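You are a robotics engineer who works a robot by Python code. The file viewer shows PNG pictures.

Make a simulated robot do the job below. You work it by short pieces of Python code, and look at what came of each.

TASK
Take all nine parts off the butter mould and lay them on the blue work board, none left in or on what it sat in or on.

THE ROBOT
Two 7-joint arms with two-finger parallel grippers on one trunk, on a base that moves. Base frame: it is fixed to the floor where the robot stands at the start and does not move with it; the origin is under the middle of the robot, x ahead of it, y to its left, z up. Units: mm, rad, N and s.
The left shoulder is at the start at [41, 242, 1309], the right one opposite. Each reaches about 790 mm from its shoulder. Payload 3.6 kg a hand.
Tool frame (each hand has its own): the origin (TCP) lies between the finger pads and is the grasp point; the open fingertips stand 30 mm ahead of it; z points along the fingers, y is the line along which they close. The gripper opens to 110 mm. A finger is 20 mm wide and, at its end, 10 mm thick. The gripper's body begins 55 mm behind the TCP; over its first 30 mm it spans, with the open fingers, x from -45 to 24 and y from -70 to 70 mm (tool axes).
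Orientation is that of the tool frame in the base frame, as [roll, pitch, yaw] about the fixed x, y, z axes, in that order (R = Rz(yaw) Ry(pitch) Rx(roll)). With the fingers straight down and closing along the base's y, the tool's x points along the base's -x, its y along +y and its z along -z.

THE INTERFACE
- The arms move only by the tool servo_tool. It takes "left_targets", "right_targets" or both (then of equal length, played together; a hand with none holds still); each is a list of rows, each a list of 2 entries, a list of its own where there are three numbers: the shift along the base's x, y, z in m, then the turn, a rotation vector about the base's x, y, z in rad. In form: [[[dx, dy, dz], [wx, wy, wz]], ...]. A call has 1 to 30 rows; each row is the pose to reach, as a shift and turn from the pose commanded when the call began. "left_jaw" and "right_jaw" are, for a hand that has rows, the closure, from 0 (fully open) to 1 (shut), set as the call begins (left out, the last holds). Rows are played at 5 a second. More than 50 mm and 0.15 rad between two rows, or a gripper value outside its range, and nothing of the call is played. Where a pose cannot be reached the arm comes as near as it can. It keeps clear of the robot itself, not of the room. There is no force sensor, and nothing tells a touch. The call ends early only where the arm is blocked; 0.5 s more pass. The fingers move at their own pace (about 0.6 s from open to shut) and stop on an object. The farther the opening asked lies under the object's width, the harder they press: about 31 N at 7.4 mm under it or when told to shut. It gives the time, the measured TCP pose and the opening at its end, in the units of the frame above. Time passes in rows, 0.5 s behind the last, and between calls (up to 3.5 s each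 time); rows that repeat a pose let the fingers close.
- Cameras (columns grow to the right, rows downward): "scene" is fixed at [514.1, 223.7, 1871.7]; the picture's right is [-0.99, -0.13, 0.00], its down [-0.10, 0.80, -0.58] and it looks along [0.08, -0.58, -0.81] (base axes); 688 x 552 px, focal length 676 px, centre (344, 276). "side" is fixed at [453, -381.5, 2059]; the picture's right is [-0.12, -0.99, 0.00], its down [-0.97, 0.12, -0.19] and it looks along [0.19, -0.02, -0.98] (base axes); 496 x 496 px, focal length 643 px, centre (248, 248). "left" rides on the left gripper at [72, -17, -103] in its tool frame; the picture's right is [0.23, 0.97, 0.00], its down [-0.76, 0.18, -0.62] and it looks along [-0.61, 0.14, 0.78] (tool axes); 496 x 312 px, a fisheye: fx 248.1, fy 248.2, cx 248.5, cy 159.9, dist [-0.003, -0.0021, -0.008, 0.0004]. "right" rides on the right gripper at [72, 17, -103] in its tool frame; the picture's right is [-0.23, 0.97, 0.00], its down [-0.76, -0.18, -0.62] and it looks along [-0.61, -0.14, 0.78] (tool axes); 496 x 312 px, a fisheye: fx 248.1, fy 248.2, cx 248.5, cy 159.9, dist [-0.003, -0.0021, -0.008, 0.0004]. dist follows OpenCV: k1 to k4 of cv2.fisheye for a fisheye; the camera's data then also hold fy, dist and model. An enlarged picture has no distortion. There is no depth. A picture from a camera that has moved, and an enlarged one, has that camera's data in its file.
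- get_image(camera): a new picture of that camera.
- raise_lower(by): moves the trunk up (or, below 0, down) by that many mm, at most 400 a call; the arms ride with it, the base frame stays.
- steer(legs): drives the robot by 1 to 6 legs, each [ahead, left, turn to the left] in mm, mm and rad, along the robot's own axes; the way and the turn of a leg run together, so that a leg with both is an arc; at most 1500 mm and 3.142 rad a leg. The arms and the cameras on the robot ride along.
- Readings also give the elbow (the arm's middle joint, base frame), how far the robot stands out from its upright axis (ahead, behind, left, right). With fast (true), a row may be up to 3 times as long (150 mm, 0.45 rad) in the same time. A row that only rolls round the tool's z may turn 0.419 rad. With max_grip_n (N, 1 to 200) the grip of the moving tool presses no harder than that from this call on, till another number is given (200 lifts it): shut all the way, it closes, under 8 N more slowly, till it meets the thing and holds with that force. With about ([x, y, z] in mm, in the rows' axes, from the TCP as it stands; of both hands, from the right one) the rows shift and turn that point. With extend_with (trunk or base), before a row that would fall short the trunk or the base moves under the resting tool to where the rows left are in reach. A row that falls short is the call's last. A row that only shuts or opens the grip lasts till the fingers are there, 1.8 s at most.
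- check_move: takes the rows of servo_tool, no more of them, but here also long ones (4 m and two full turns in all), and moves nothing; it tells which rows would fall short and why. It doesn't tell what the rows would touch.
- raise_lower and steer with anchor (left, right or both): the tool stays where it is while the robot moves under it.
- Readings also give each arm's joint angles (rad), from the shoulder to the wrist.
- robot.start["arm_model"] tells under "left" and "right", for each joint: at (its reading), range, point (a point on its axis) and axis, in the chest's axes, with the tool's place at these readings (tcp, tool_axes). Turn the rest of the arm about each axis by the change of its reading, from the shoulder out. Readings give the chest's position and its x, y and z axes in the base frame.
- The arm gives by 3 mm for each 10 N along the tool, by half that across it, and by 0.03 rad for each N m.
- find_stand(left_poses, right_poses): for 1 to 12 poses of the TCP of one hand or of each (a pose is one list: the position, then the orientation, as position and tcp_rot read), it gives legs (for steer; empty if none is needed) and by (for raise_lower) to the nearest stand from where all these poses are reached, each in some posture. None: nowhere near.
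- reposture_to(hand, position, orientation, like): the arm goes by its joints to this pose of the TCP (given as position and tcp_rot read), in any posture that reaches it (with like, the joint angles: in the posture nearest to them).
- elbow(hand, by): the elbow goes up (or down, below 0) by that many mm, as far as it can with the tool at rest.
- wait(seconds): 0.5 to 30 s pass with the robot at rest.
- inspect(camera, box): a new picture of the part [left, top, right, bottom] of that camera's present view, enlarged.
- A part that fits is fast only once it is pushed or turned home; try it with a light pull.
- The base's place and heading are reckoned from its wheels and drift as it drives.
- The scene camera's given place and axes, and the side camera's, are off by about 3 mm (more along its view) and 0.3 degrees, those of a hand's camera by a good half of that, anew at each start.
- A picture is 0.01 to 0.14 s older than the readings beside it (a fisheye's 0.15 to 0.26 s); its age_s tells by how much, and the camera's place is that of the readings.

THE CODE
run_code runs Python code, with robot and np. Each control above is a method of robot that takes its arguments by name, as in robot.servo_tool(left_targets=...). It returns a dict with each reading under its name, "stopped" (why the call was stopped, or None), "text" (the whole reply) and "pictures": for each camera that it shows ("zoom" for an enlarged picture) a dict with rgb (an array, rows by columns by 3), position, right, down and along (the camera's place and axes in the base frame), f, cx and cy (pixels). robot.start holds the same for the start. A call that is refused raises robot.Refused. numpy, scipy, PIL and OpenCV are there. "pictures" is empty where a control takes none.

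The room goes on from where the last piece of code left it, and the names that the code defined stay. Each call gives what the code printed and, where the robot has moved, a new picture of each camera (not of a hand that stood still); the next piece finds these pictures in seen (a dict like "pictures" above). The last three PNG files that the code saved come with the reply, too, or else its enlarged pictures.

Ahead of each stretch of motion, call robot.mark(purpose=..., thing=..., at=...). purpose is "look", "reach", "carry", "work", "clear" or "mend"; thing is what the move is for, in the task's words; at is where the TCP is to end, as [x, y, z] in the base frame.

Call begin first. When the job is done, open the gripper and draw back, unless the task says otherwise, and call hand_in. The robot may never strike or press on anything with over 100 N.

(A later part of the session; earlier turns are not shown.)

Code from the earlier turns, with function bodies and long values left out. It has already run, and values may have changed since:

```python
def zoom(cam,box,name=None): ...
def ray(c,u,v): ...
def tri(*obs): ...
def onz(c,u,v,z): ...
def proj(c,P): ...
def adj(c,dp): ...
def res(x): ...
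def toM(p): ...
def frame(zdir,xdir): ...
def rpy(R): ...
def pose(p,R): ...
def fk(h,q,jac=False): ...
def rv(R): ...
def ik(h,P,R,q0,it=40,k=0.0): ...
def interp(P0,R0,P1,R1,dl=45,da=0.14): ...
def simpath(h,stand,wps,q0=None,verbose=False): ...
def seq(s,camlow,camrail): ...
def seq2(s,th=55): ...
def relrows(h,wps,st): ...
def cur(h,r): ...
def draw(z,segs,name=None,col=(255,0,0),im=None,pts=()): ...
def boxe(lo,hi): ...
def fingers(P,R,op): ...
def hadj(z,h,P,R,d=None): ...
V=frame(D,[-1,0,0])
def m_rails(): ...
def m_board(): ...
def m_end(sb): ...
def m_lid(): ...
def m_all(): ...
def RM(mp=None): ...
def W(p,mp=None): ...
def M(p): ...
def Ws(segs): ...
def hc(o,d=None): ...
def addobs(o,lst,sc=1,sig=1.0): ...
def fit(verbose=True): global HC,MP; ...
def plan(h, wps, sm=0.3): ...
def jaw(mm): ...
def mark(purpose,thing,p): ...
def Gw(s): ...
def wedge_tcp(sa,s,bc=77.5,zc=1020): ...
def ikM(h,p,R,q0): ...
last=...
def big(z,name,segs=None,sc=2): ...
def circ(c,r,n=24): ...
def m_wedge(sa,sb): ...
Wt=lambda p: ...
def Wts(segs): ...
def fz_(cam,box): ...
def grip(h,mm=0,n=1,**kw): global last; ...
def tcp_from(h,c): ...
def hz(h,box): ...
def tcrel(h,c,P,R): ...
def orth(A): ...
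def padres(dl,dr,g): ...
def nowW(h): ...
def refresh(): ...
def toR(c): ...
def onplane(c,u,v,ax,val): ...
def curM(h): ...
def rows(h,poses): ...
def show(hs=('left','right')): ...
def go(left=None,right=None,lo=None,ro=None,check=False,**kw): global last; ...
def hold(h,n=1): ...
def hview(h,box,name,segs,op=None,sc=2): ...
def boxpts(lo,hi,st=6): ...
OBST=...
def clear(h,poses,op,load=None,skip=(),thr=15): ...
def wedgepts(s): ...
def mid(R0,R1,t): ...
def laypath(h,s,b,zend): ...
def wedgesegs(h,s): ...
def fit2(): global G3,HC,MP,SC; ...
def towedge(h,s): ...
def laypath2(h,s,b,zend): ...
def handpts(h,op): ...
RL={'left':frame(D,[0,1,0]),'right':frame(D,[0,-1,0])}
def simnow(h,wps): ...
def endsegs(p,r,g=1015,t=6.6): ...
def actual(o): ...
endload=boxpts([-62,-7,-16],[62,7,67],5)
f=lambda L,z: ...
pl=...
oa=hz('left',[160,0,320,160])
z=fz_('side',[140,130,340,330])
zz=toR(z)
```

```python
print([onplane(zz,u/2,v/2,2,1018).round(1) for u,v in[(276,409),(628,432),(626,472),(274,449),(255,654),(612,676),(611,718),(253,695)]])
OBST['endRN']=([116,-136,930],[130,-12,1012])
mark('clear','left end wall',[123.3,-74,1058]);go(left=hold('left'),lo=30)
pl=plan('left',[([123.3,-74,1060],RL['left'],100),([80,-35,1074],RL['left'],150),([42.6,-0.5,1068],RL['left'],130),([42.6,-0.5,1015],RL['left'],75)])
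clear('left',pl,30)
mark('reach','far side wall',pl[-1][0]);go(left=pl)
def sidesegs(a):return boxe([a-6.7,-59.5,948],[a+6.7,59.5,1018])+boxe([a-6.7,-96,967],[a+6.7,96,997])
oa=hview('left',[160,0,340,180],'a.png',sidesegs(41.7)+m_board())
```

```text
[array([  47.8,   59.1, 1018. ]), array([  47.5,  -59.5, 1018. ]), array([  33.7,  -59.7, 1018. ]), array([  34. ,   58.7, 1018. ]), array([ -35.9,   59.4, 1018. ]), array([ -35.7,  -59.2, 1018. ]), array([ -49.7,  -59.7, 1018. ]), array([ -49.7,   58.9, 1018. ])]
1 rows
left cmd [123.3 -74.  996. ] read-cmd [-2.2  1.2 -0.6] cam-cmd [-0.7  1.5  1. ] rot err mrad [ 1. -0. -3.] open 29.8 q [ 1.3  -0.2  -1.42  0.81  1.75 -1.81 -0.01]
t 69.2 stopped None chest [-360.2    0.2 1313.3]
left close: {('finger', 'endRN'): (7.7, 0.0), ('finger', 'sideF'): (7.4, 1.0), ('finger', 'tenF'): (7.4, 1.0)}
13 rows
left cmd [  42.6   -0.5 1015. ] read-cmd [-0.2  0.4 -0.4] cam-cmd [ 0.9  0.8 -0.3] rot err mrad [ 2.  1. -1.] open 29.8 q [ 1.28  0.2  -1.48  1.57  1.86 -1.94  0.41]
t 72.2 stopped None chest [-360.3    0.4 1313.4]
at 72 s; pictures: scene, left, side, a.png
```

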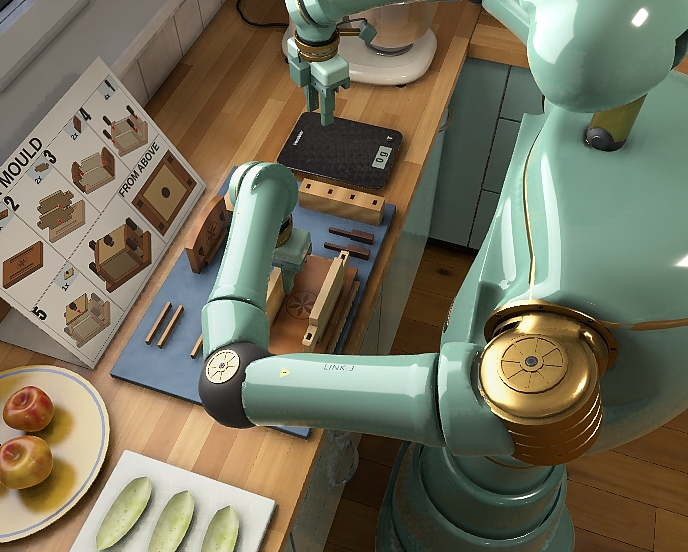

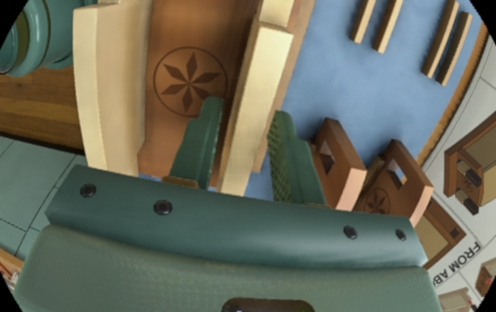

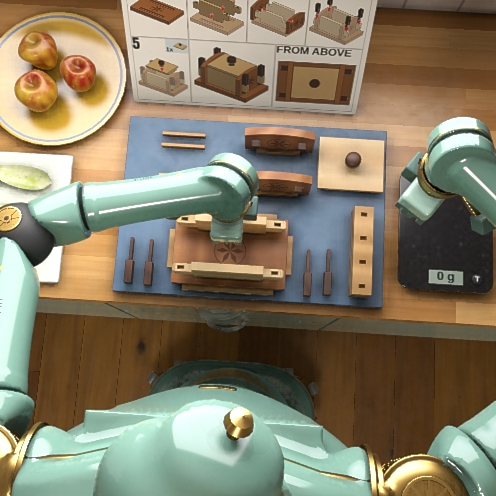

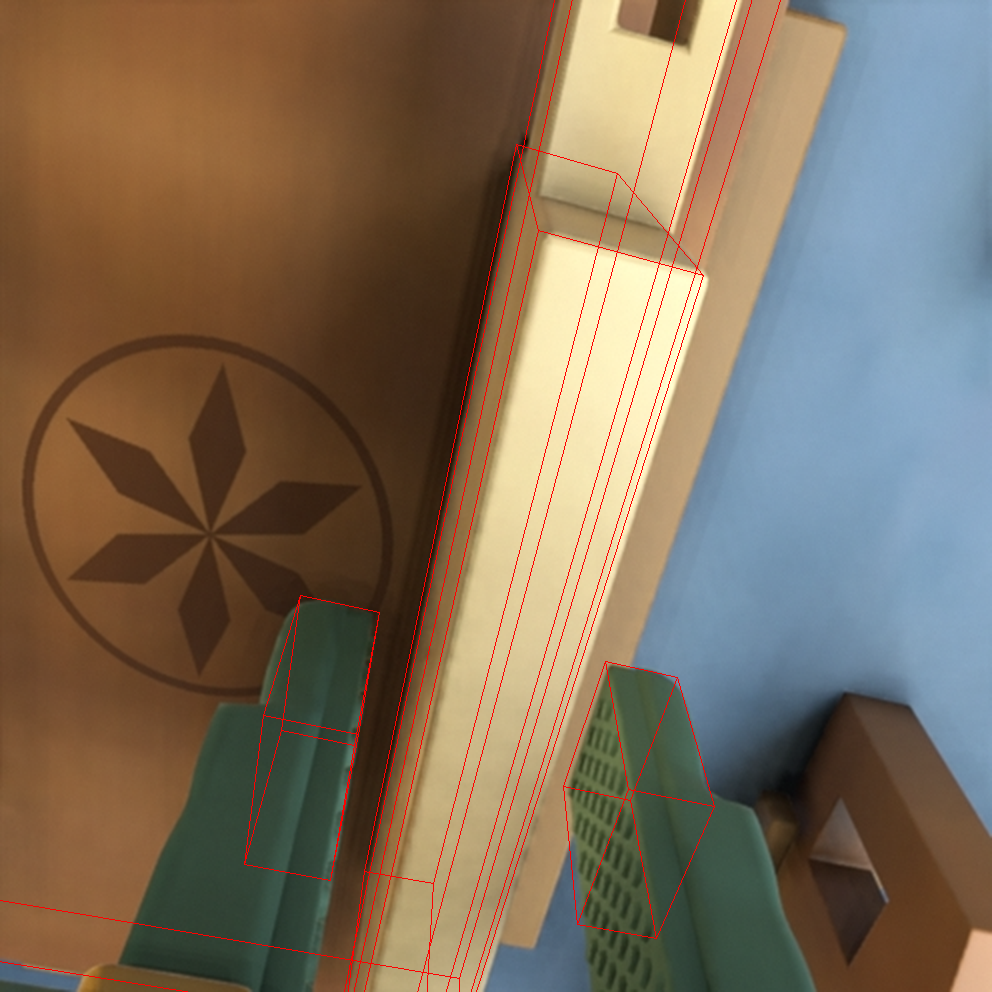

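```python
go(left=[(np.array([41.2,-0.5,1015]),RL['left'])]*2,lo=0)
assert 11<last['left_opening']<15
mark('work','far side wall',[41.2,-0.5,1045])
go(left=plan('left',[([41.2,-0.5,1026],RL['left'],25),([41.2,-0.5,1045],RL['left'],60)]))
oa=hz('left',[160,0,340,180]);big(hc(oa),'a.png',Ws(m_board()))
ob=hz('right',[330,60,470,220]);big(hc(ob),'b.png')
z=fz_('side',[160,190,300,310]);big(z,'c.png',sc=2);zz=toR(z)
```

```text
2 rows
left cmd [  41.2   -0.5 1015. ] read-cmd [ 0.8 -0.  -0.2] cam-cmd [2.  0.4 0. ] rot err mrad [ 2. -1. -1.] open 13.4 q [ 1.28  0.2  -1.48  1.58  1.86 -1.94  0.41]
t 72.7 stopped None chest [-360.3    0.4 1313.4]
6 rows
left cmd [  41.2   -0.5 1045. ] read-cmd [-0.7 -0.  -1. ] cam-cmd [-0.6  0.1  1.5] rot err mrad [ 2.  1. -3.] open 13.4 q [ 1.33  0.21 -1.46  1.61  1.95 -2.    0.47]
t 74.2 stopped None chest [-360.2    0.2 1313. ]
at 74 s; pictures: scene, left, side, a.png, b.png, c.png
```

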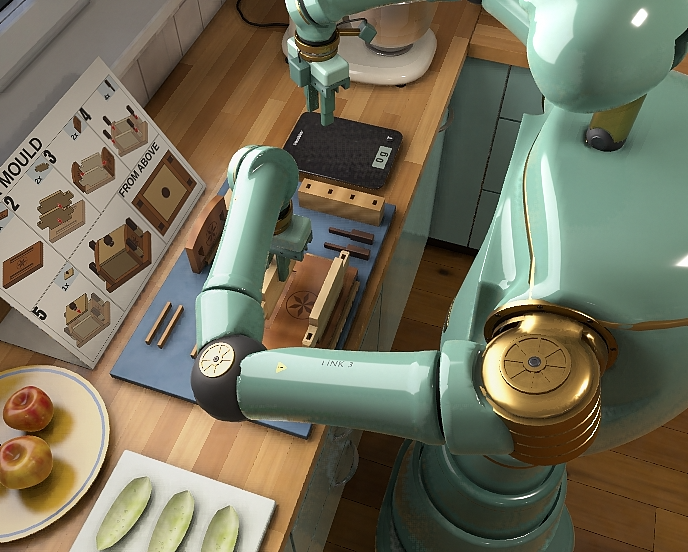

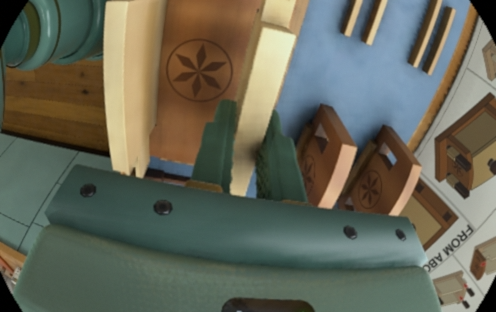

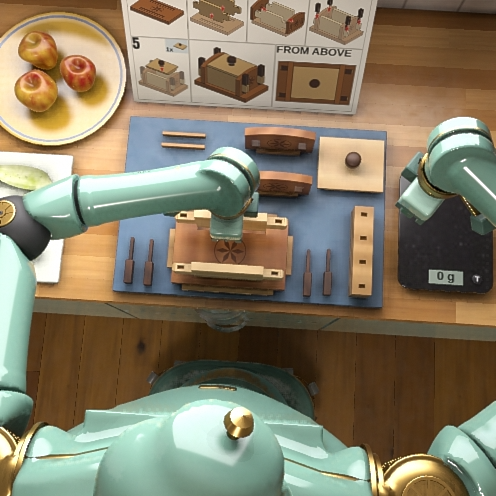

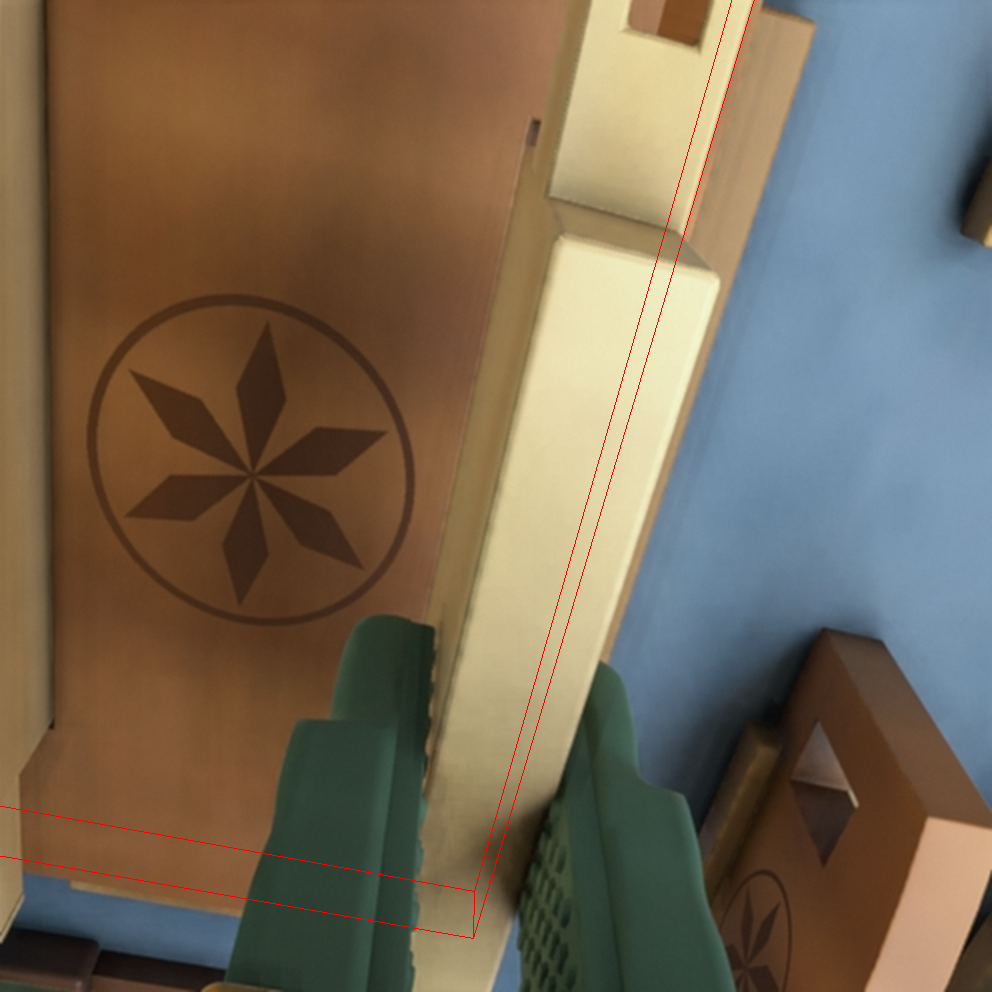

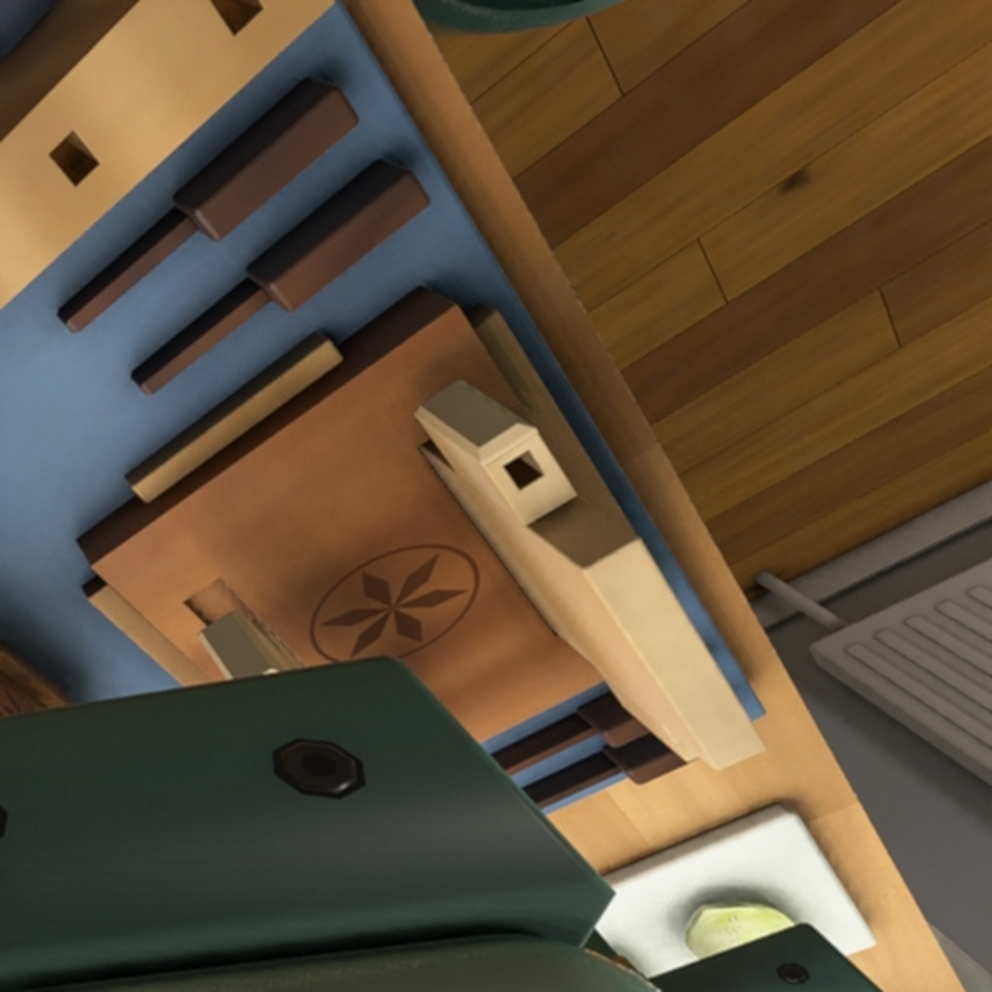

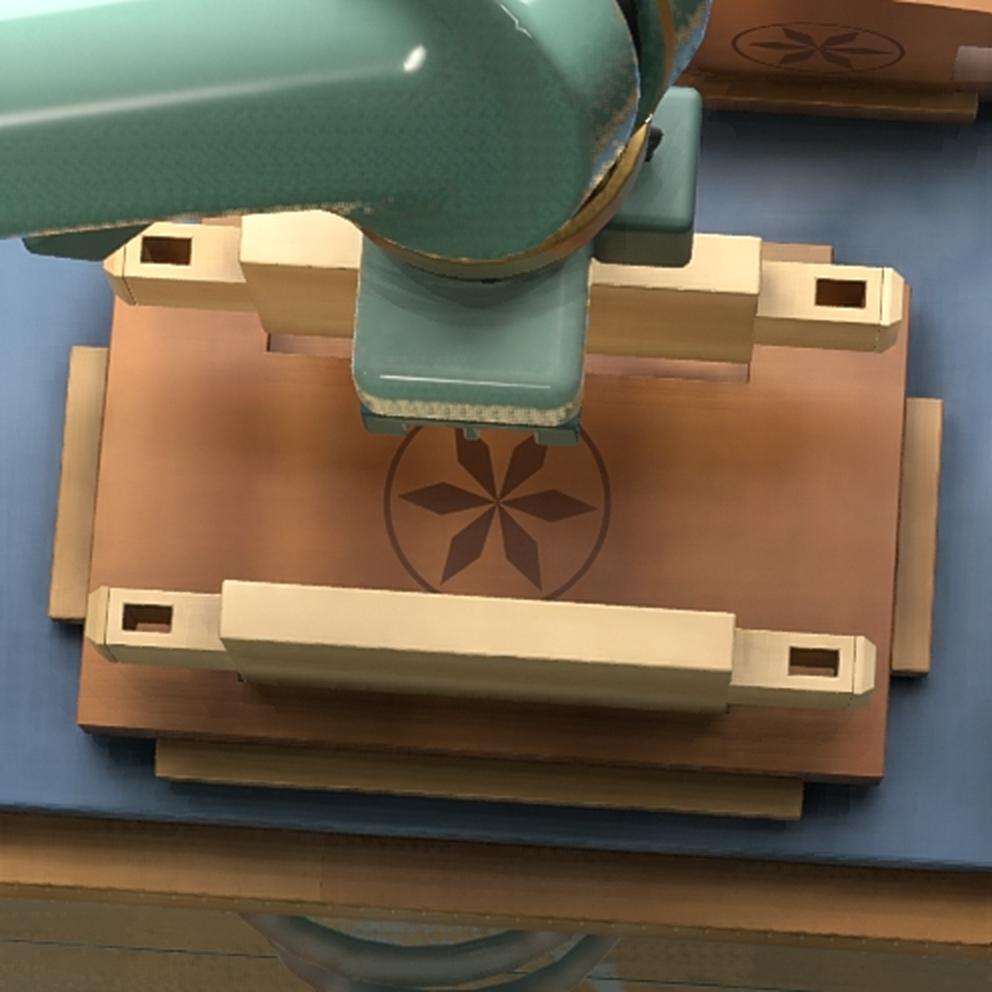

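```python
t1=onplane(zz,758/2,294/2,2,1048);t2=onplane(zz,241/2,263/2,2,1048);print(t1,t2)
print('bottom',onplane(zz,752/2,361/2,0,t1[0]),onplane(zz,265/2,333/2,0,t2[0]))
n1=onplane(zz,732/2,669/2,2,1018);print('near side',n1,onplane(zz,727/2,712/2,0,n1[0]))
c=hc(oa);print('hand',onplane(c,524/2,145/2,1,59.3),onplane(c,559/2,234/2,1,59.3))
for k in('sideF','tenF'):del OBST[k]
sideload=np.vstack([boxpts([-60,-7,-3],[60,7,76],5),boxpts([-96,-7,18],[96,7,49],5)])
pl=plan('left',[([48,85,1048],RL['left'],160),([125,104,1048],RL['left'],170),([202.6,101,1042],RL['left'],170),([202.6,101,1023],RL['left'],60)])
clear('left',pl,13.5,sideload,thr=25);go(left=pl,check=True)
```

```text
[  33.03  -60.2  1048.  ] [  32.69   58.09 1048.  ]
bottom [ 33.03 -60.58 976.21] [ 32.69  58.52 974.71]
near side [ -49.11  -59.86 1018.  ] [-49.11 -60.08 945.45]
hand [ 32.84  59.3  985.29] [  33.58   59.3  1052.59]
left close: {('load', 'base'): (21.2, 0.0), ('load', 'endRN'): (15.6, 0.59), ('load', 'endRF'): (17.0, 0.93), ('load', 'rLF1'): (5.0, 1.0), ('load', 'rLF2'): (5.3, 1.0), ('load', 'board'): (17.0, 1.0)}
11 rows: every row is in reach
at 74 s; pictures: scene, side
```

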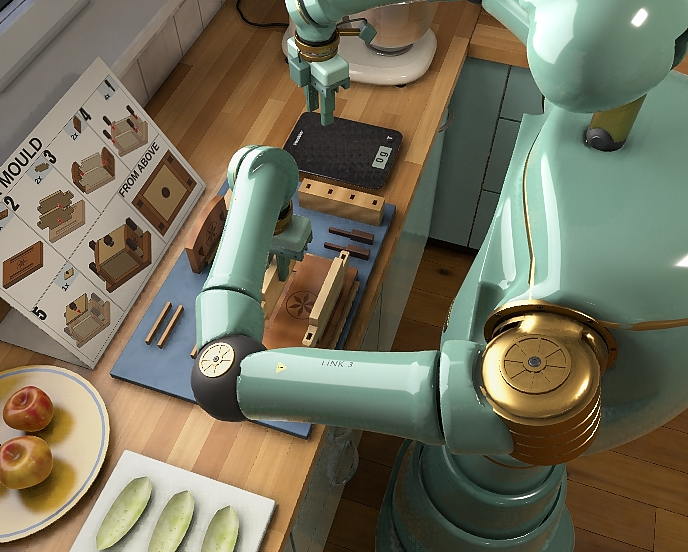

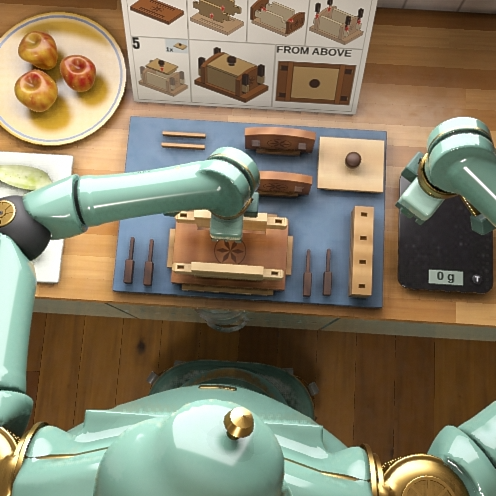

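```python
pl=plan('left',[([48,85,1048],RL['left'],160),([125,104,1048],RL['left'],170),([202.6,101,1040],RL['left'],170),([202.6,101,1021],RL['left'],60)])
mark('carry','far side wall',[202.6,101,1001]);go(left=pl)
def heldside(p,r,g=1015,H=74):
    sg=boxe([-6.7,-59.5,1018-H-g],[6.7,59.5,1018-g]);f=lambda X:p+r@(RL['left'].T@X);return [(f(a),f(b)) for a,b in sg]
oa=hz('left',[160,0,320,160]);big(hc(oa),'b.png',Ws(heldside(*actual(oa))+m_rails()));big(hc(oa),'a.png')
z=fz_('scene',[110,280,210,370]);big(z,'c.png',sc=1)
```

```text
11 rows
left cmd [ 202.6  101.  1021. ] read-cmd [ 0.4  0.  -0.2] cam-cmd [-0.2 -0.7 -0.4] rot err mrad [ 3.  1. -4.] open 13.4 q [ 1.33  0.15 -1.29  0.86  1.79 -1.89 -0.29]
t 76.8 stopped None chest [-360.    0. 1313.]
at 77 s; pictures: scene, left, side, b.png, a.png, c.png
```

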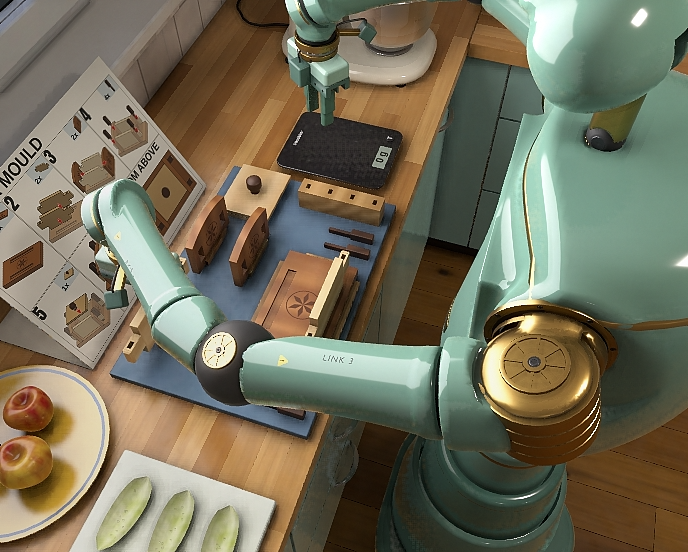

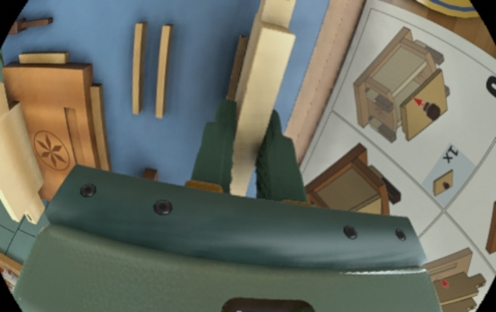

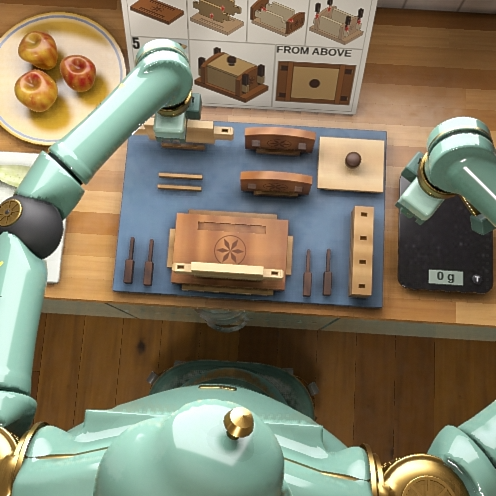

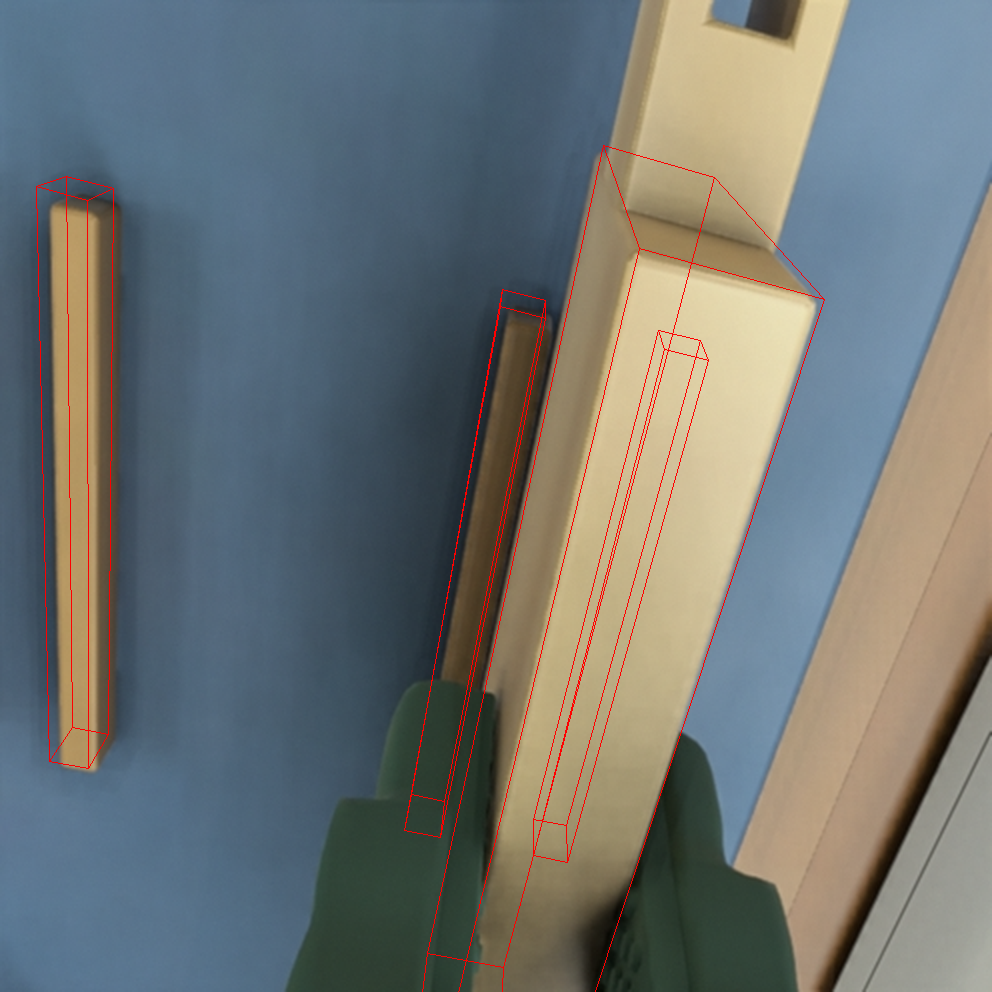

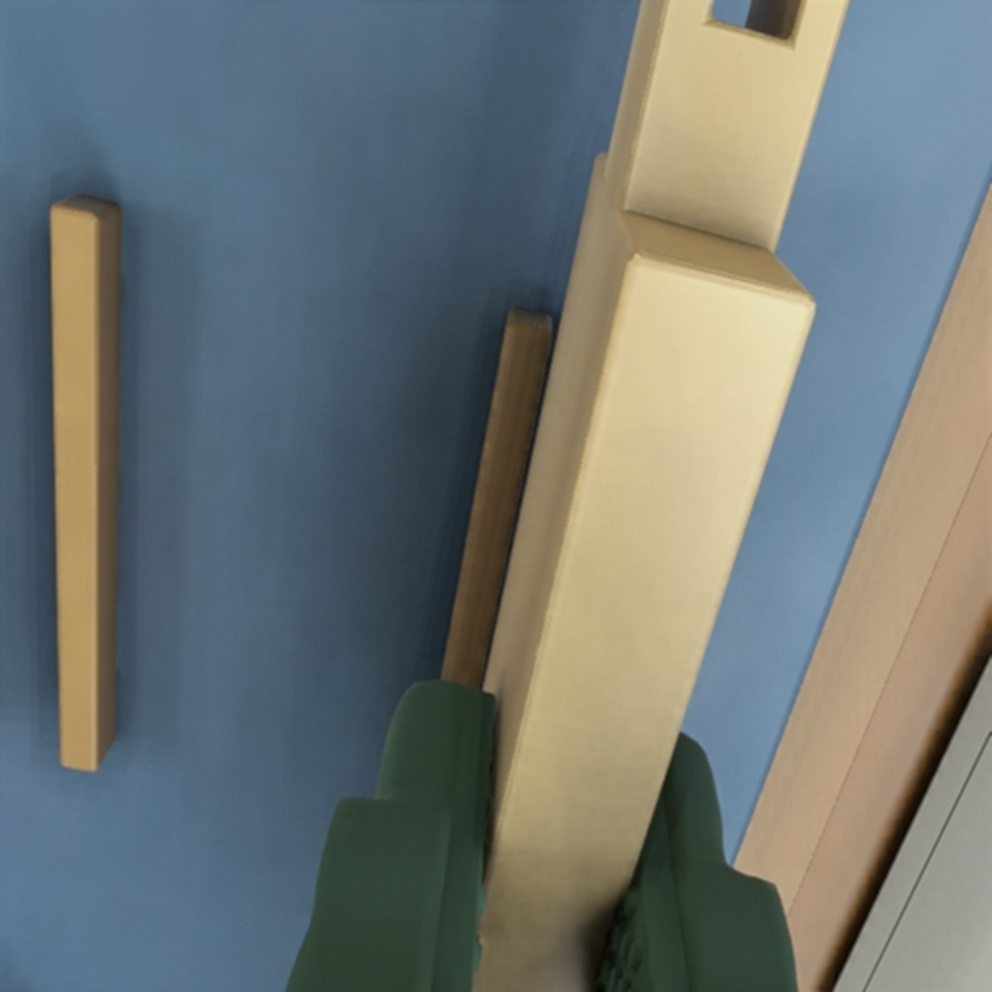

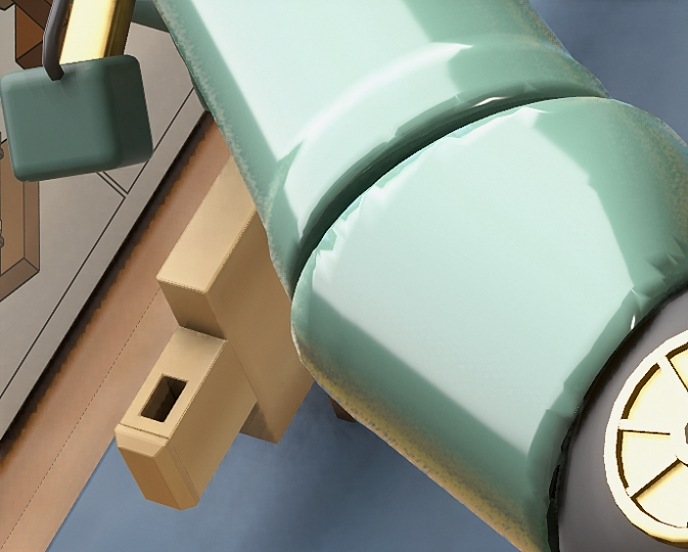

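```python
c=hc(oa);pz=actual(oa)[0];print(pz)
f=lambda L,z:[onplane(c,u/2,v/2,2,z).round(2) for u,v in L]
print('wall bottom edge',f([(597,156),(553,345),(485,688)],pz[2]-72))
print('near rail outer',f([(507,322),(441,678)],941.6),'inner(bottom)',f([(552,318)],930))
print('LN far rail',f([(51,210),(96,216),(61,766),(96,770)],941.6))
zS=toR(z);t=onplane(zS,206,291,2,1024);print('top',t,'bottom',onplane(zS,276,443,1,t[1]))
t=onplane(zS,206,291,1,101+59.5);print('top',t,'bottom',onplane(zS,276,443,1,t[1]))
og=hz('left',[40,60,130,150]);big(hc(og),'a.png')
```

```text
[ 202.42  100.31 1020.59]
wall bottom edge [array([195.61, 158.89, 948.59]), array([195.1 , 138.44, 948.59]), array([195.64,  91.15, 948.59])]
near rail outer [array([189.01, 138.4 , 941.6 ]), array([189.06,  88.01, 941.6 ])] inner(bottom) [array([195.07, 138.15, 930.  ])]
LN far rail [array([131.74, 137.87, 941.6 ]), array([137.14, 138.46, 941.6 ]), array([131.81,  59.3 , 941.6 ]), array([137.32,  59.82, 941.6 ])]
top [ 194.9  160.1 1024. ] bottom [195.6  160.1  950.22]
top [ 194.44  160.5  1024.85] bottom [195.14 160.5  951.14]
at 77 s; pictures: a.png
```

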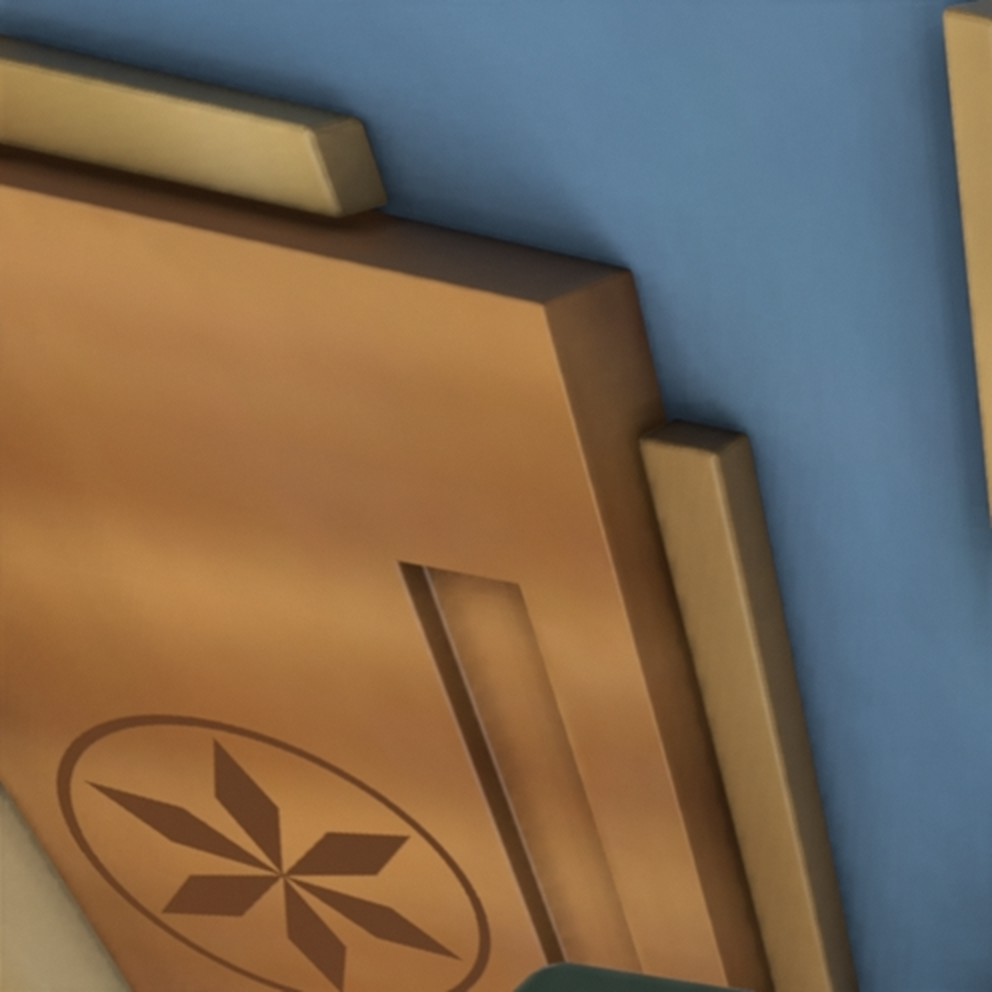

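```python
cg=hc(og);e=onplane(cg,465/2,750/2,2,948);print(e,onplane(cg,492/2,750/2,0,e[0]))
go(left=plan('left',[([203.4,101,1017],RL['left'],22),([203.4,101,1000.0],RL['left'],22)]))
oa=hz('left',[160,0,320,160]);big(hc(oa),'a.png',Ws(m_rails()))
z=fz_('scene',[110,280,210,370]);big(z,'c.png',sc=1)
```

```text
[ 35.35  29.83 948.  ] [ 35.35  27.09 943.53]
7 rows
left cmd [ 203.4  101.  1000. ] read-cmd [0.1 0.8 0.7] cam-cmd [0.3 1.1 0.7] rot err mrad [ 2.  2. -4.] open 13.4 q [ 1.3   0.13 -1.29  0.81  1.75 -1.83 -0.35]
t 78.4 stopped None chest [-360.3    0.2 1313.1]
at 78 s; pictures: scene, left, side, a.png, c.png
```

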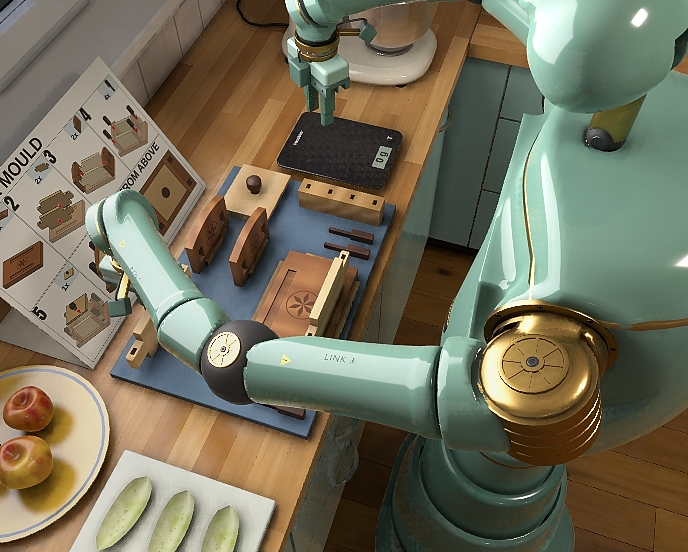

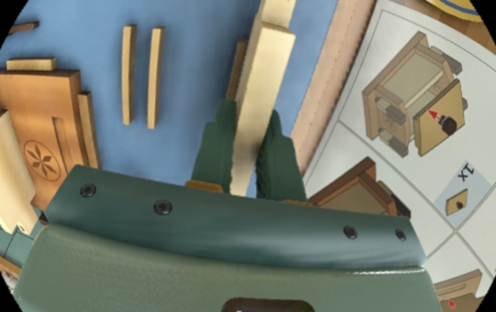

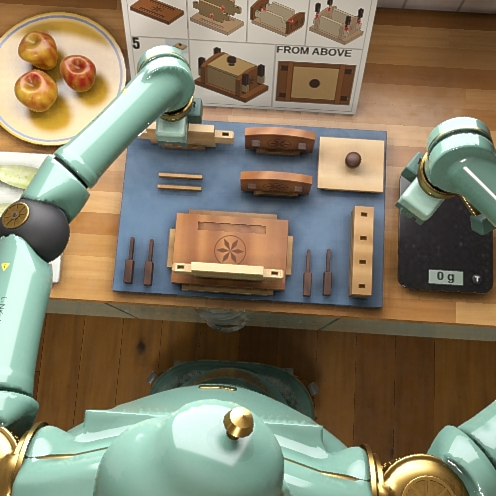

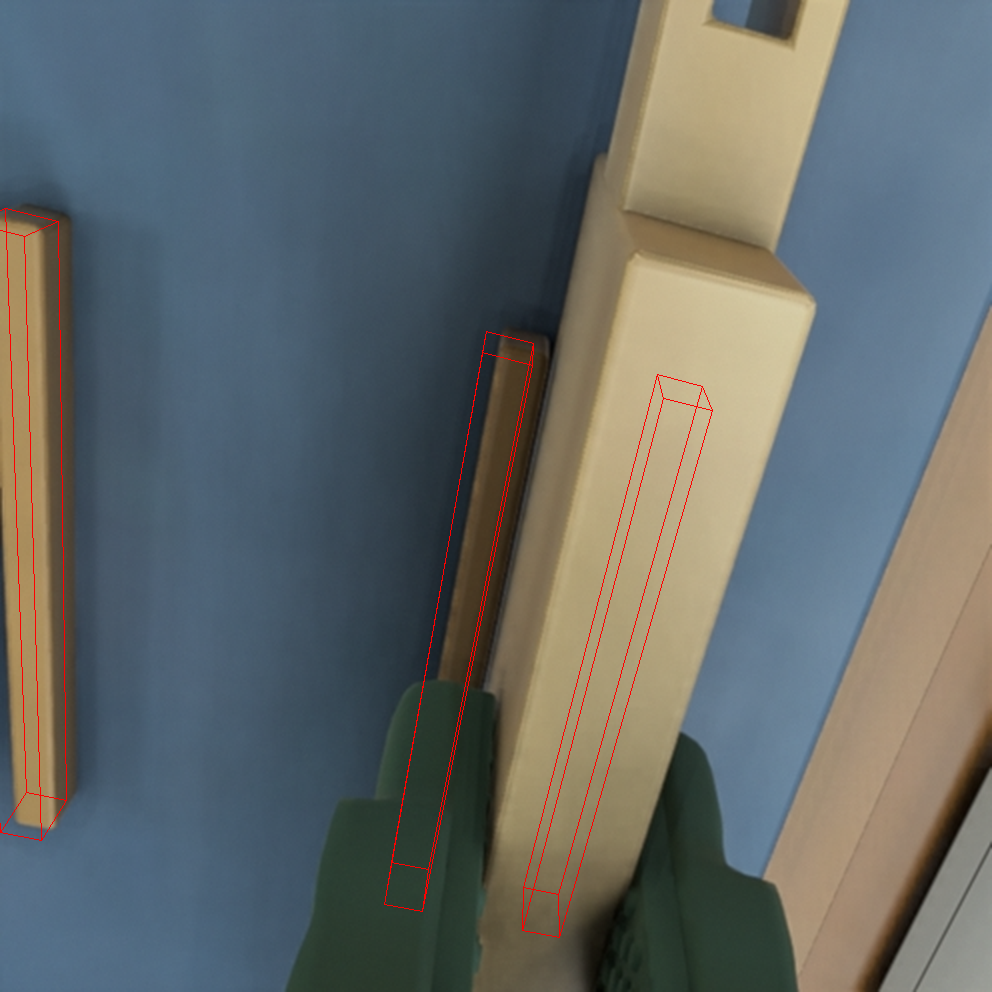

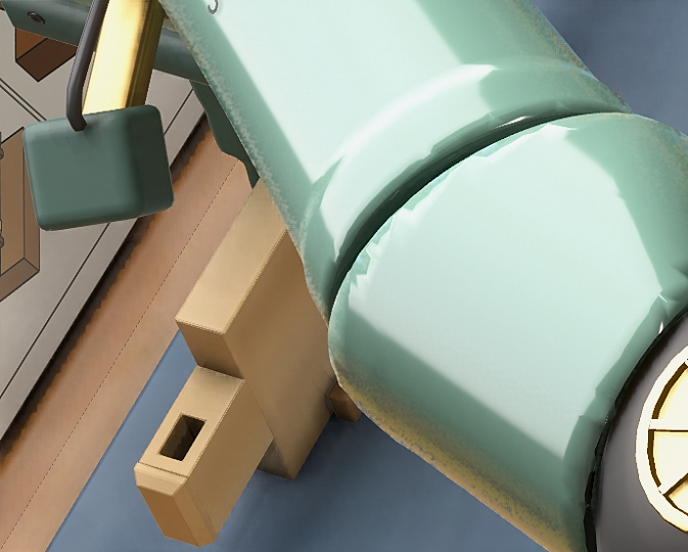

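```python
OBST['sideLF']=([196,4,930],[210,198,1004])
mark('clear','far side wall',[203.4,101,1052]);go(left=hold('left'),lo=30)
pl=plan('left',[([203.4,101,1054],RL['left'],100),([-10,12,1072],RL['left'],210),([-41.5,-0.5,1068],RL['left'],130),([-41.5,-0.5,1015],RL['left'],75)])
clear('left',pl,30)
mark('reach','near side wall',pl[-1][0]);go(left=pl)
oa=hview('left',[160,0,340,180],'a.png',sidesegs(-41.7)+m_board());c=hc(oa)
print(actual(oa)[0])
```

```text
1 rows
left cmd [ 203.4  101.  1000. ] read-cmd [-0.8  1.1 -0.1] cam-cmd [-0.5  0.3  0.7] rot err mrad [ 2.  1. -3.] open 30.5 q [ 1.3   0.13 -1.29  0.81  1.75 -1.83 -0.35]
t 79.2 stopped None chest [-360.3    0.3 1313. ]
left close: {('finger', 'sideLF'): (7.6, 0.05), ('finger', 'sideN'): (7.5, 0.88), ('finger', 'tenN'): (7.5, 0.95)}
15 rows
left cmd [ -41.5   -0.5 1015. ] read-cmd [-0.5  1.2 -1. ] cam-cmd [-0.4 -0.2 -1.5] rot err mrad [ 2.  2. -3.] open 30.5 q [ 1.27  0.24 -1.56  1.89  1.86 -1.97  0.71]
t 82.6 stopped None chest [-360.4    0.2 1313.2]
[ -41.85   -0.66 1013.47]
at 83 s; pictures: scene, left, side, a.png
```

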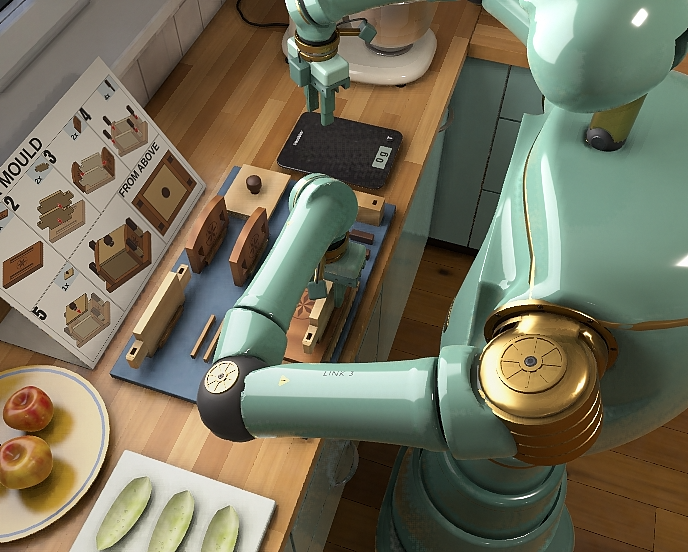

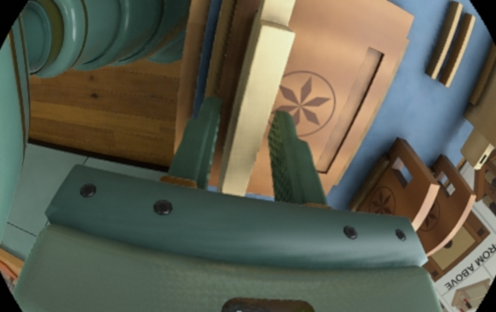

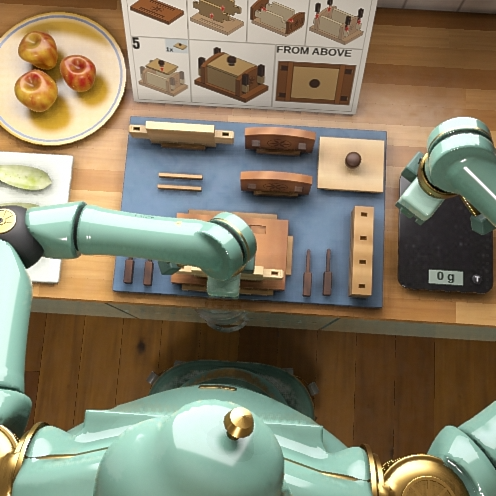

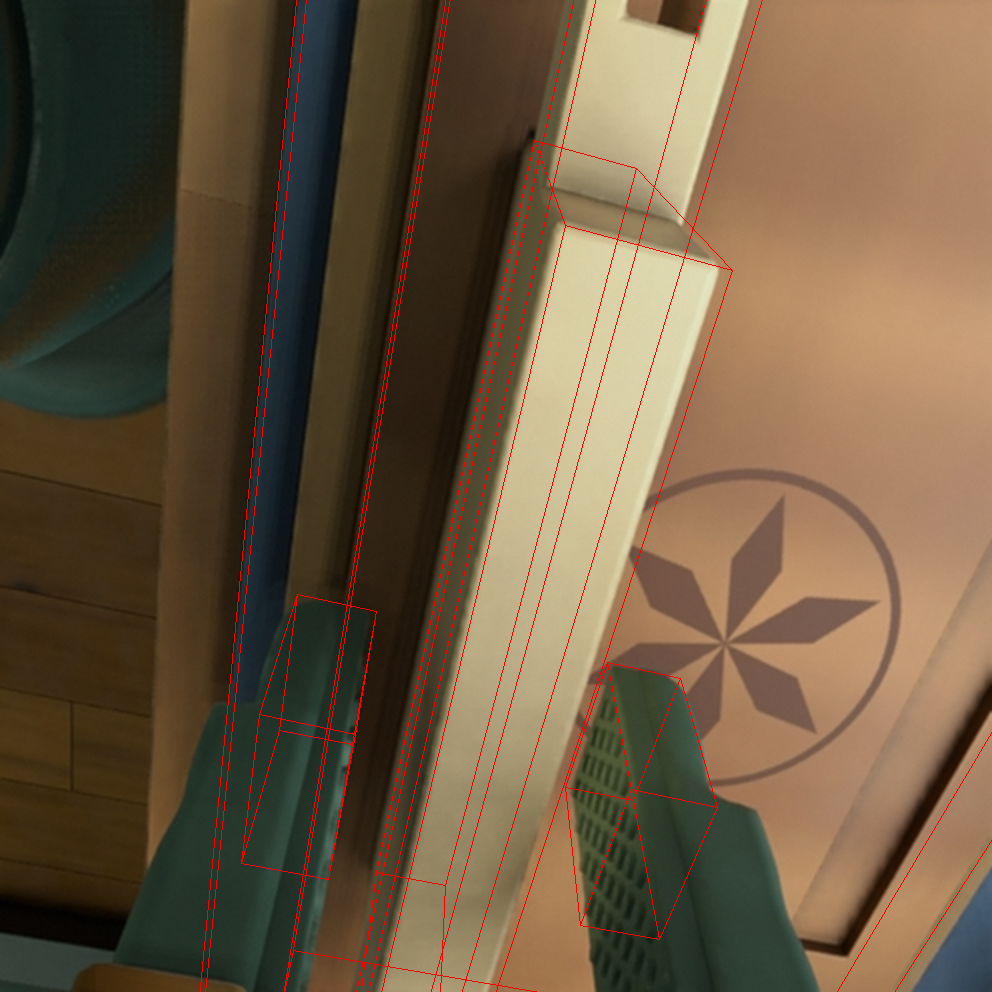

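```python
go(left=[(np.array([-42.0,-0.5,1015]),RL['left'])]*2,lo=0)
assert 11<last['left_opening']<15
for k in('sideN','tenN'):OBST.pop(k,None)
pl=plan('left',[([-42,-0.5,1025],RL['left'],25),([-42,-0.5,1043],RL['left'],70),([55,95,1048],RL['left'],170),([123.3,102,1040],RL['left'],150),([123.3,101,1021],RL['left'],60)])
clear('left',pl,13.5,sideload,thr=25,skip=('base',))
mark('carry','near side wall',[123.3,101,1000]);go(left=pl)
oa=hz('left',[160,0,320,160]);big(hc(oa),'b.png',Ws(heldside(*actual(oa),g=1014)+m_rails()));big(hc(oa),'a.png')
```

```text
2 rows
left cmd [ -42.    -0.5 1015. ] read-cmd [-1.6  0.7 -0.7] cam-cmd [-0.1  0.9  0.4] rot err mrad [ 2.  1. -3.] open 13.2 q [ 1.27  0.25 -1.56  1.89  1.86 -1.97  0.71]
t 83.4 stopped None chest [-360.2    0.2 1313.2]
left close: {('load', 'counter'): (20.7, 0.0), ('load', 'board'): (10.7, 0.0), ('load', 'w2L'): (24.5, 0.48), ('load', 'endRN'): (16.7, 0.83), ('load', 'rLN2'): (3.7, 1.0), ('load', 'rLN1'): (3.0, 1.0)}
13 rows
left cmd [ 123.3  101.  1021. ] read-cmd [-0.4  2.4 -0.7] cam-cmd [0.7 1.6 0.2] rot err mrad [ 2.  1. -4.] open 13.2 q [ 1.27  0.37 -1.35  1.41  1.86 -1.96  0.06]
t 86.3 stopped None chest [-360.     0.3 1312.9]
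at 86 s; pictures: scene, left, side, b.png, a.png
```

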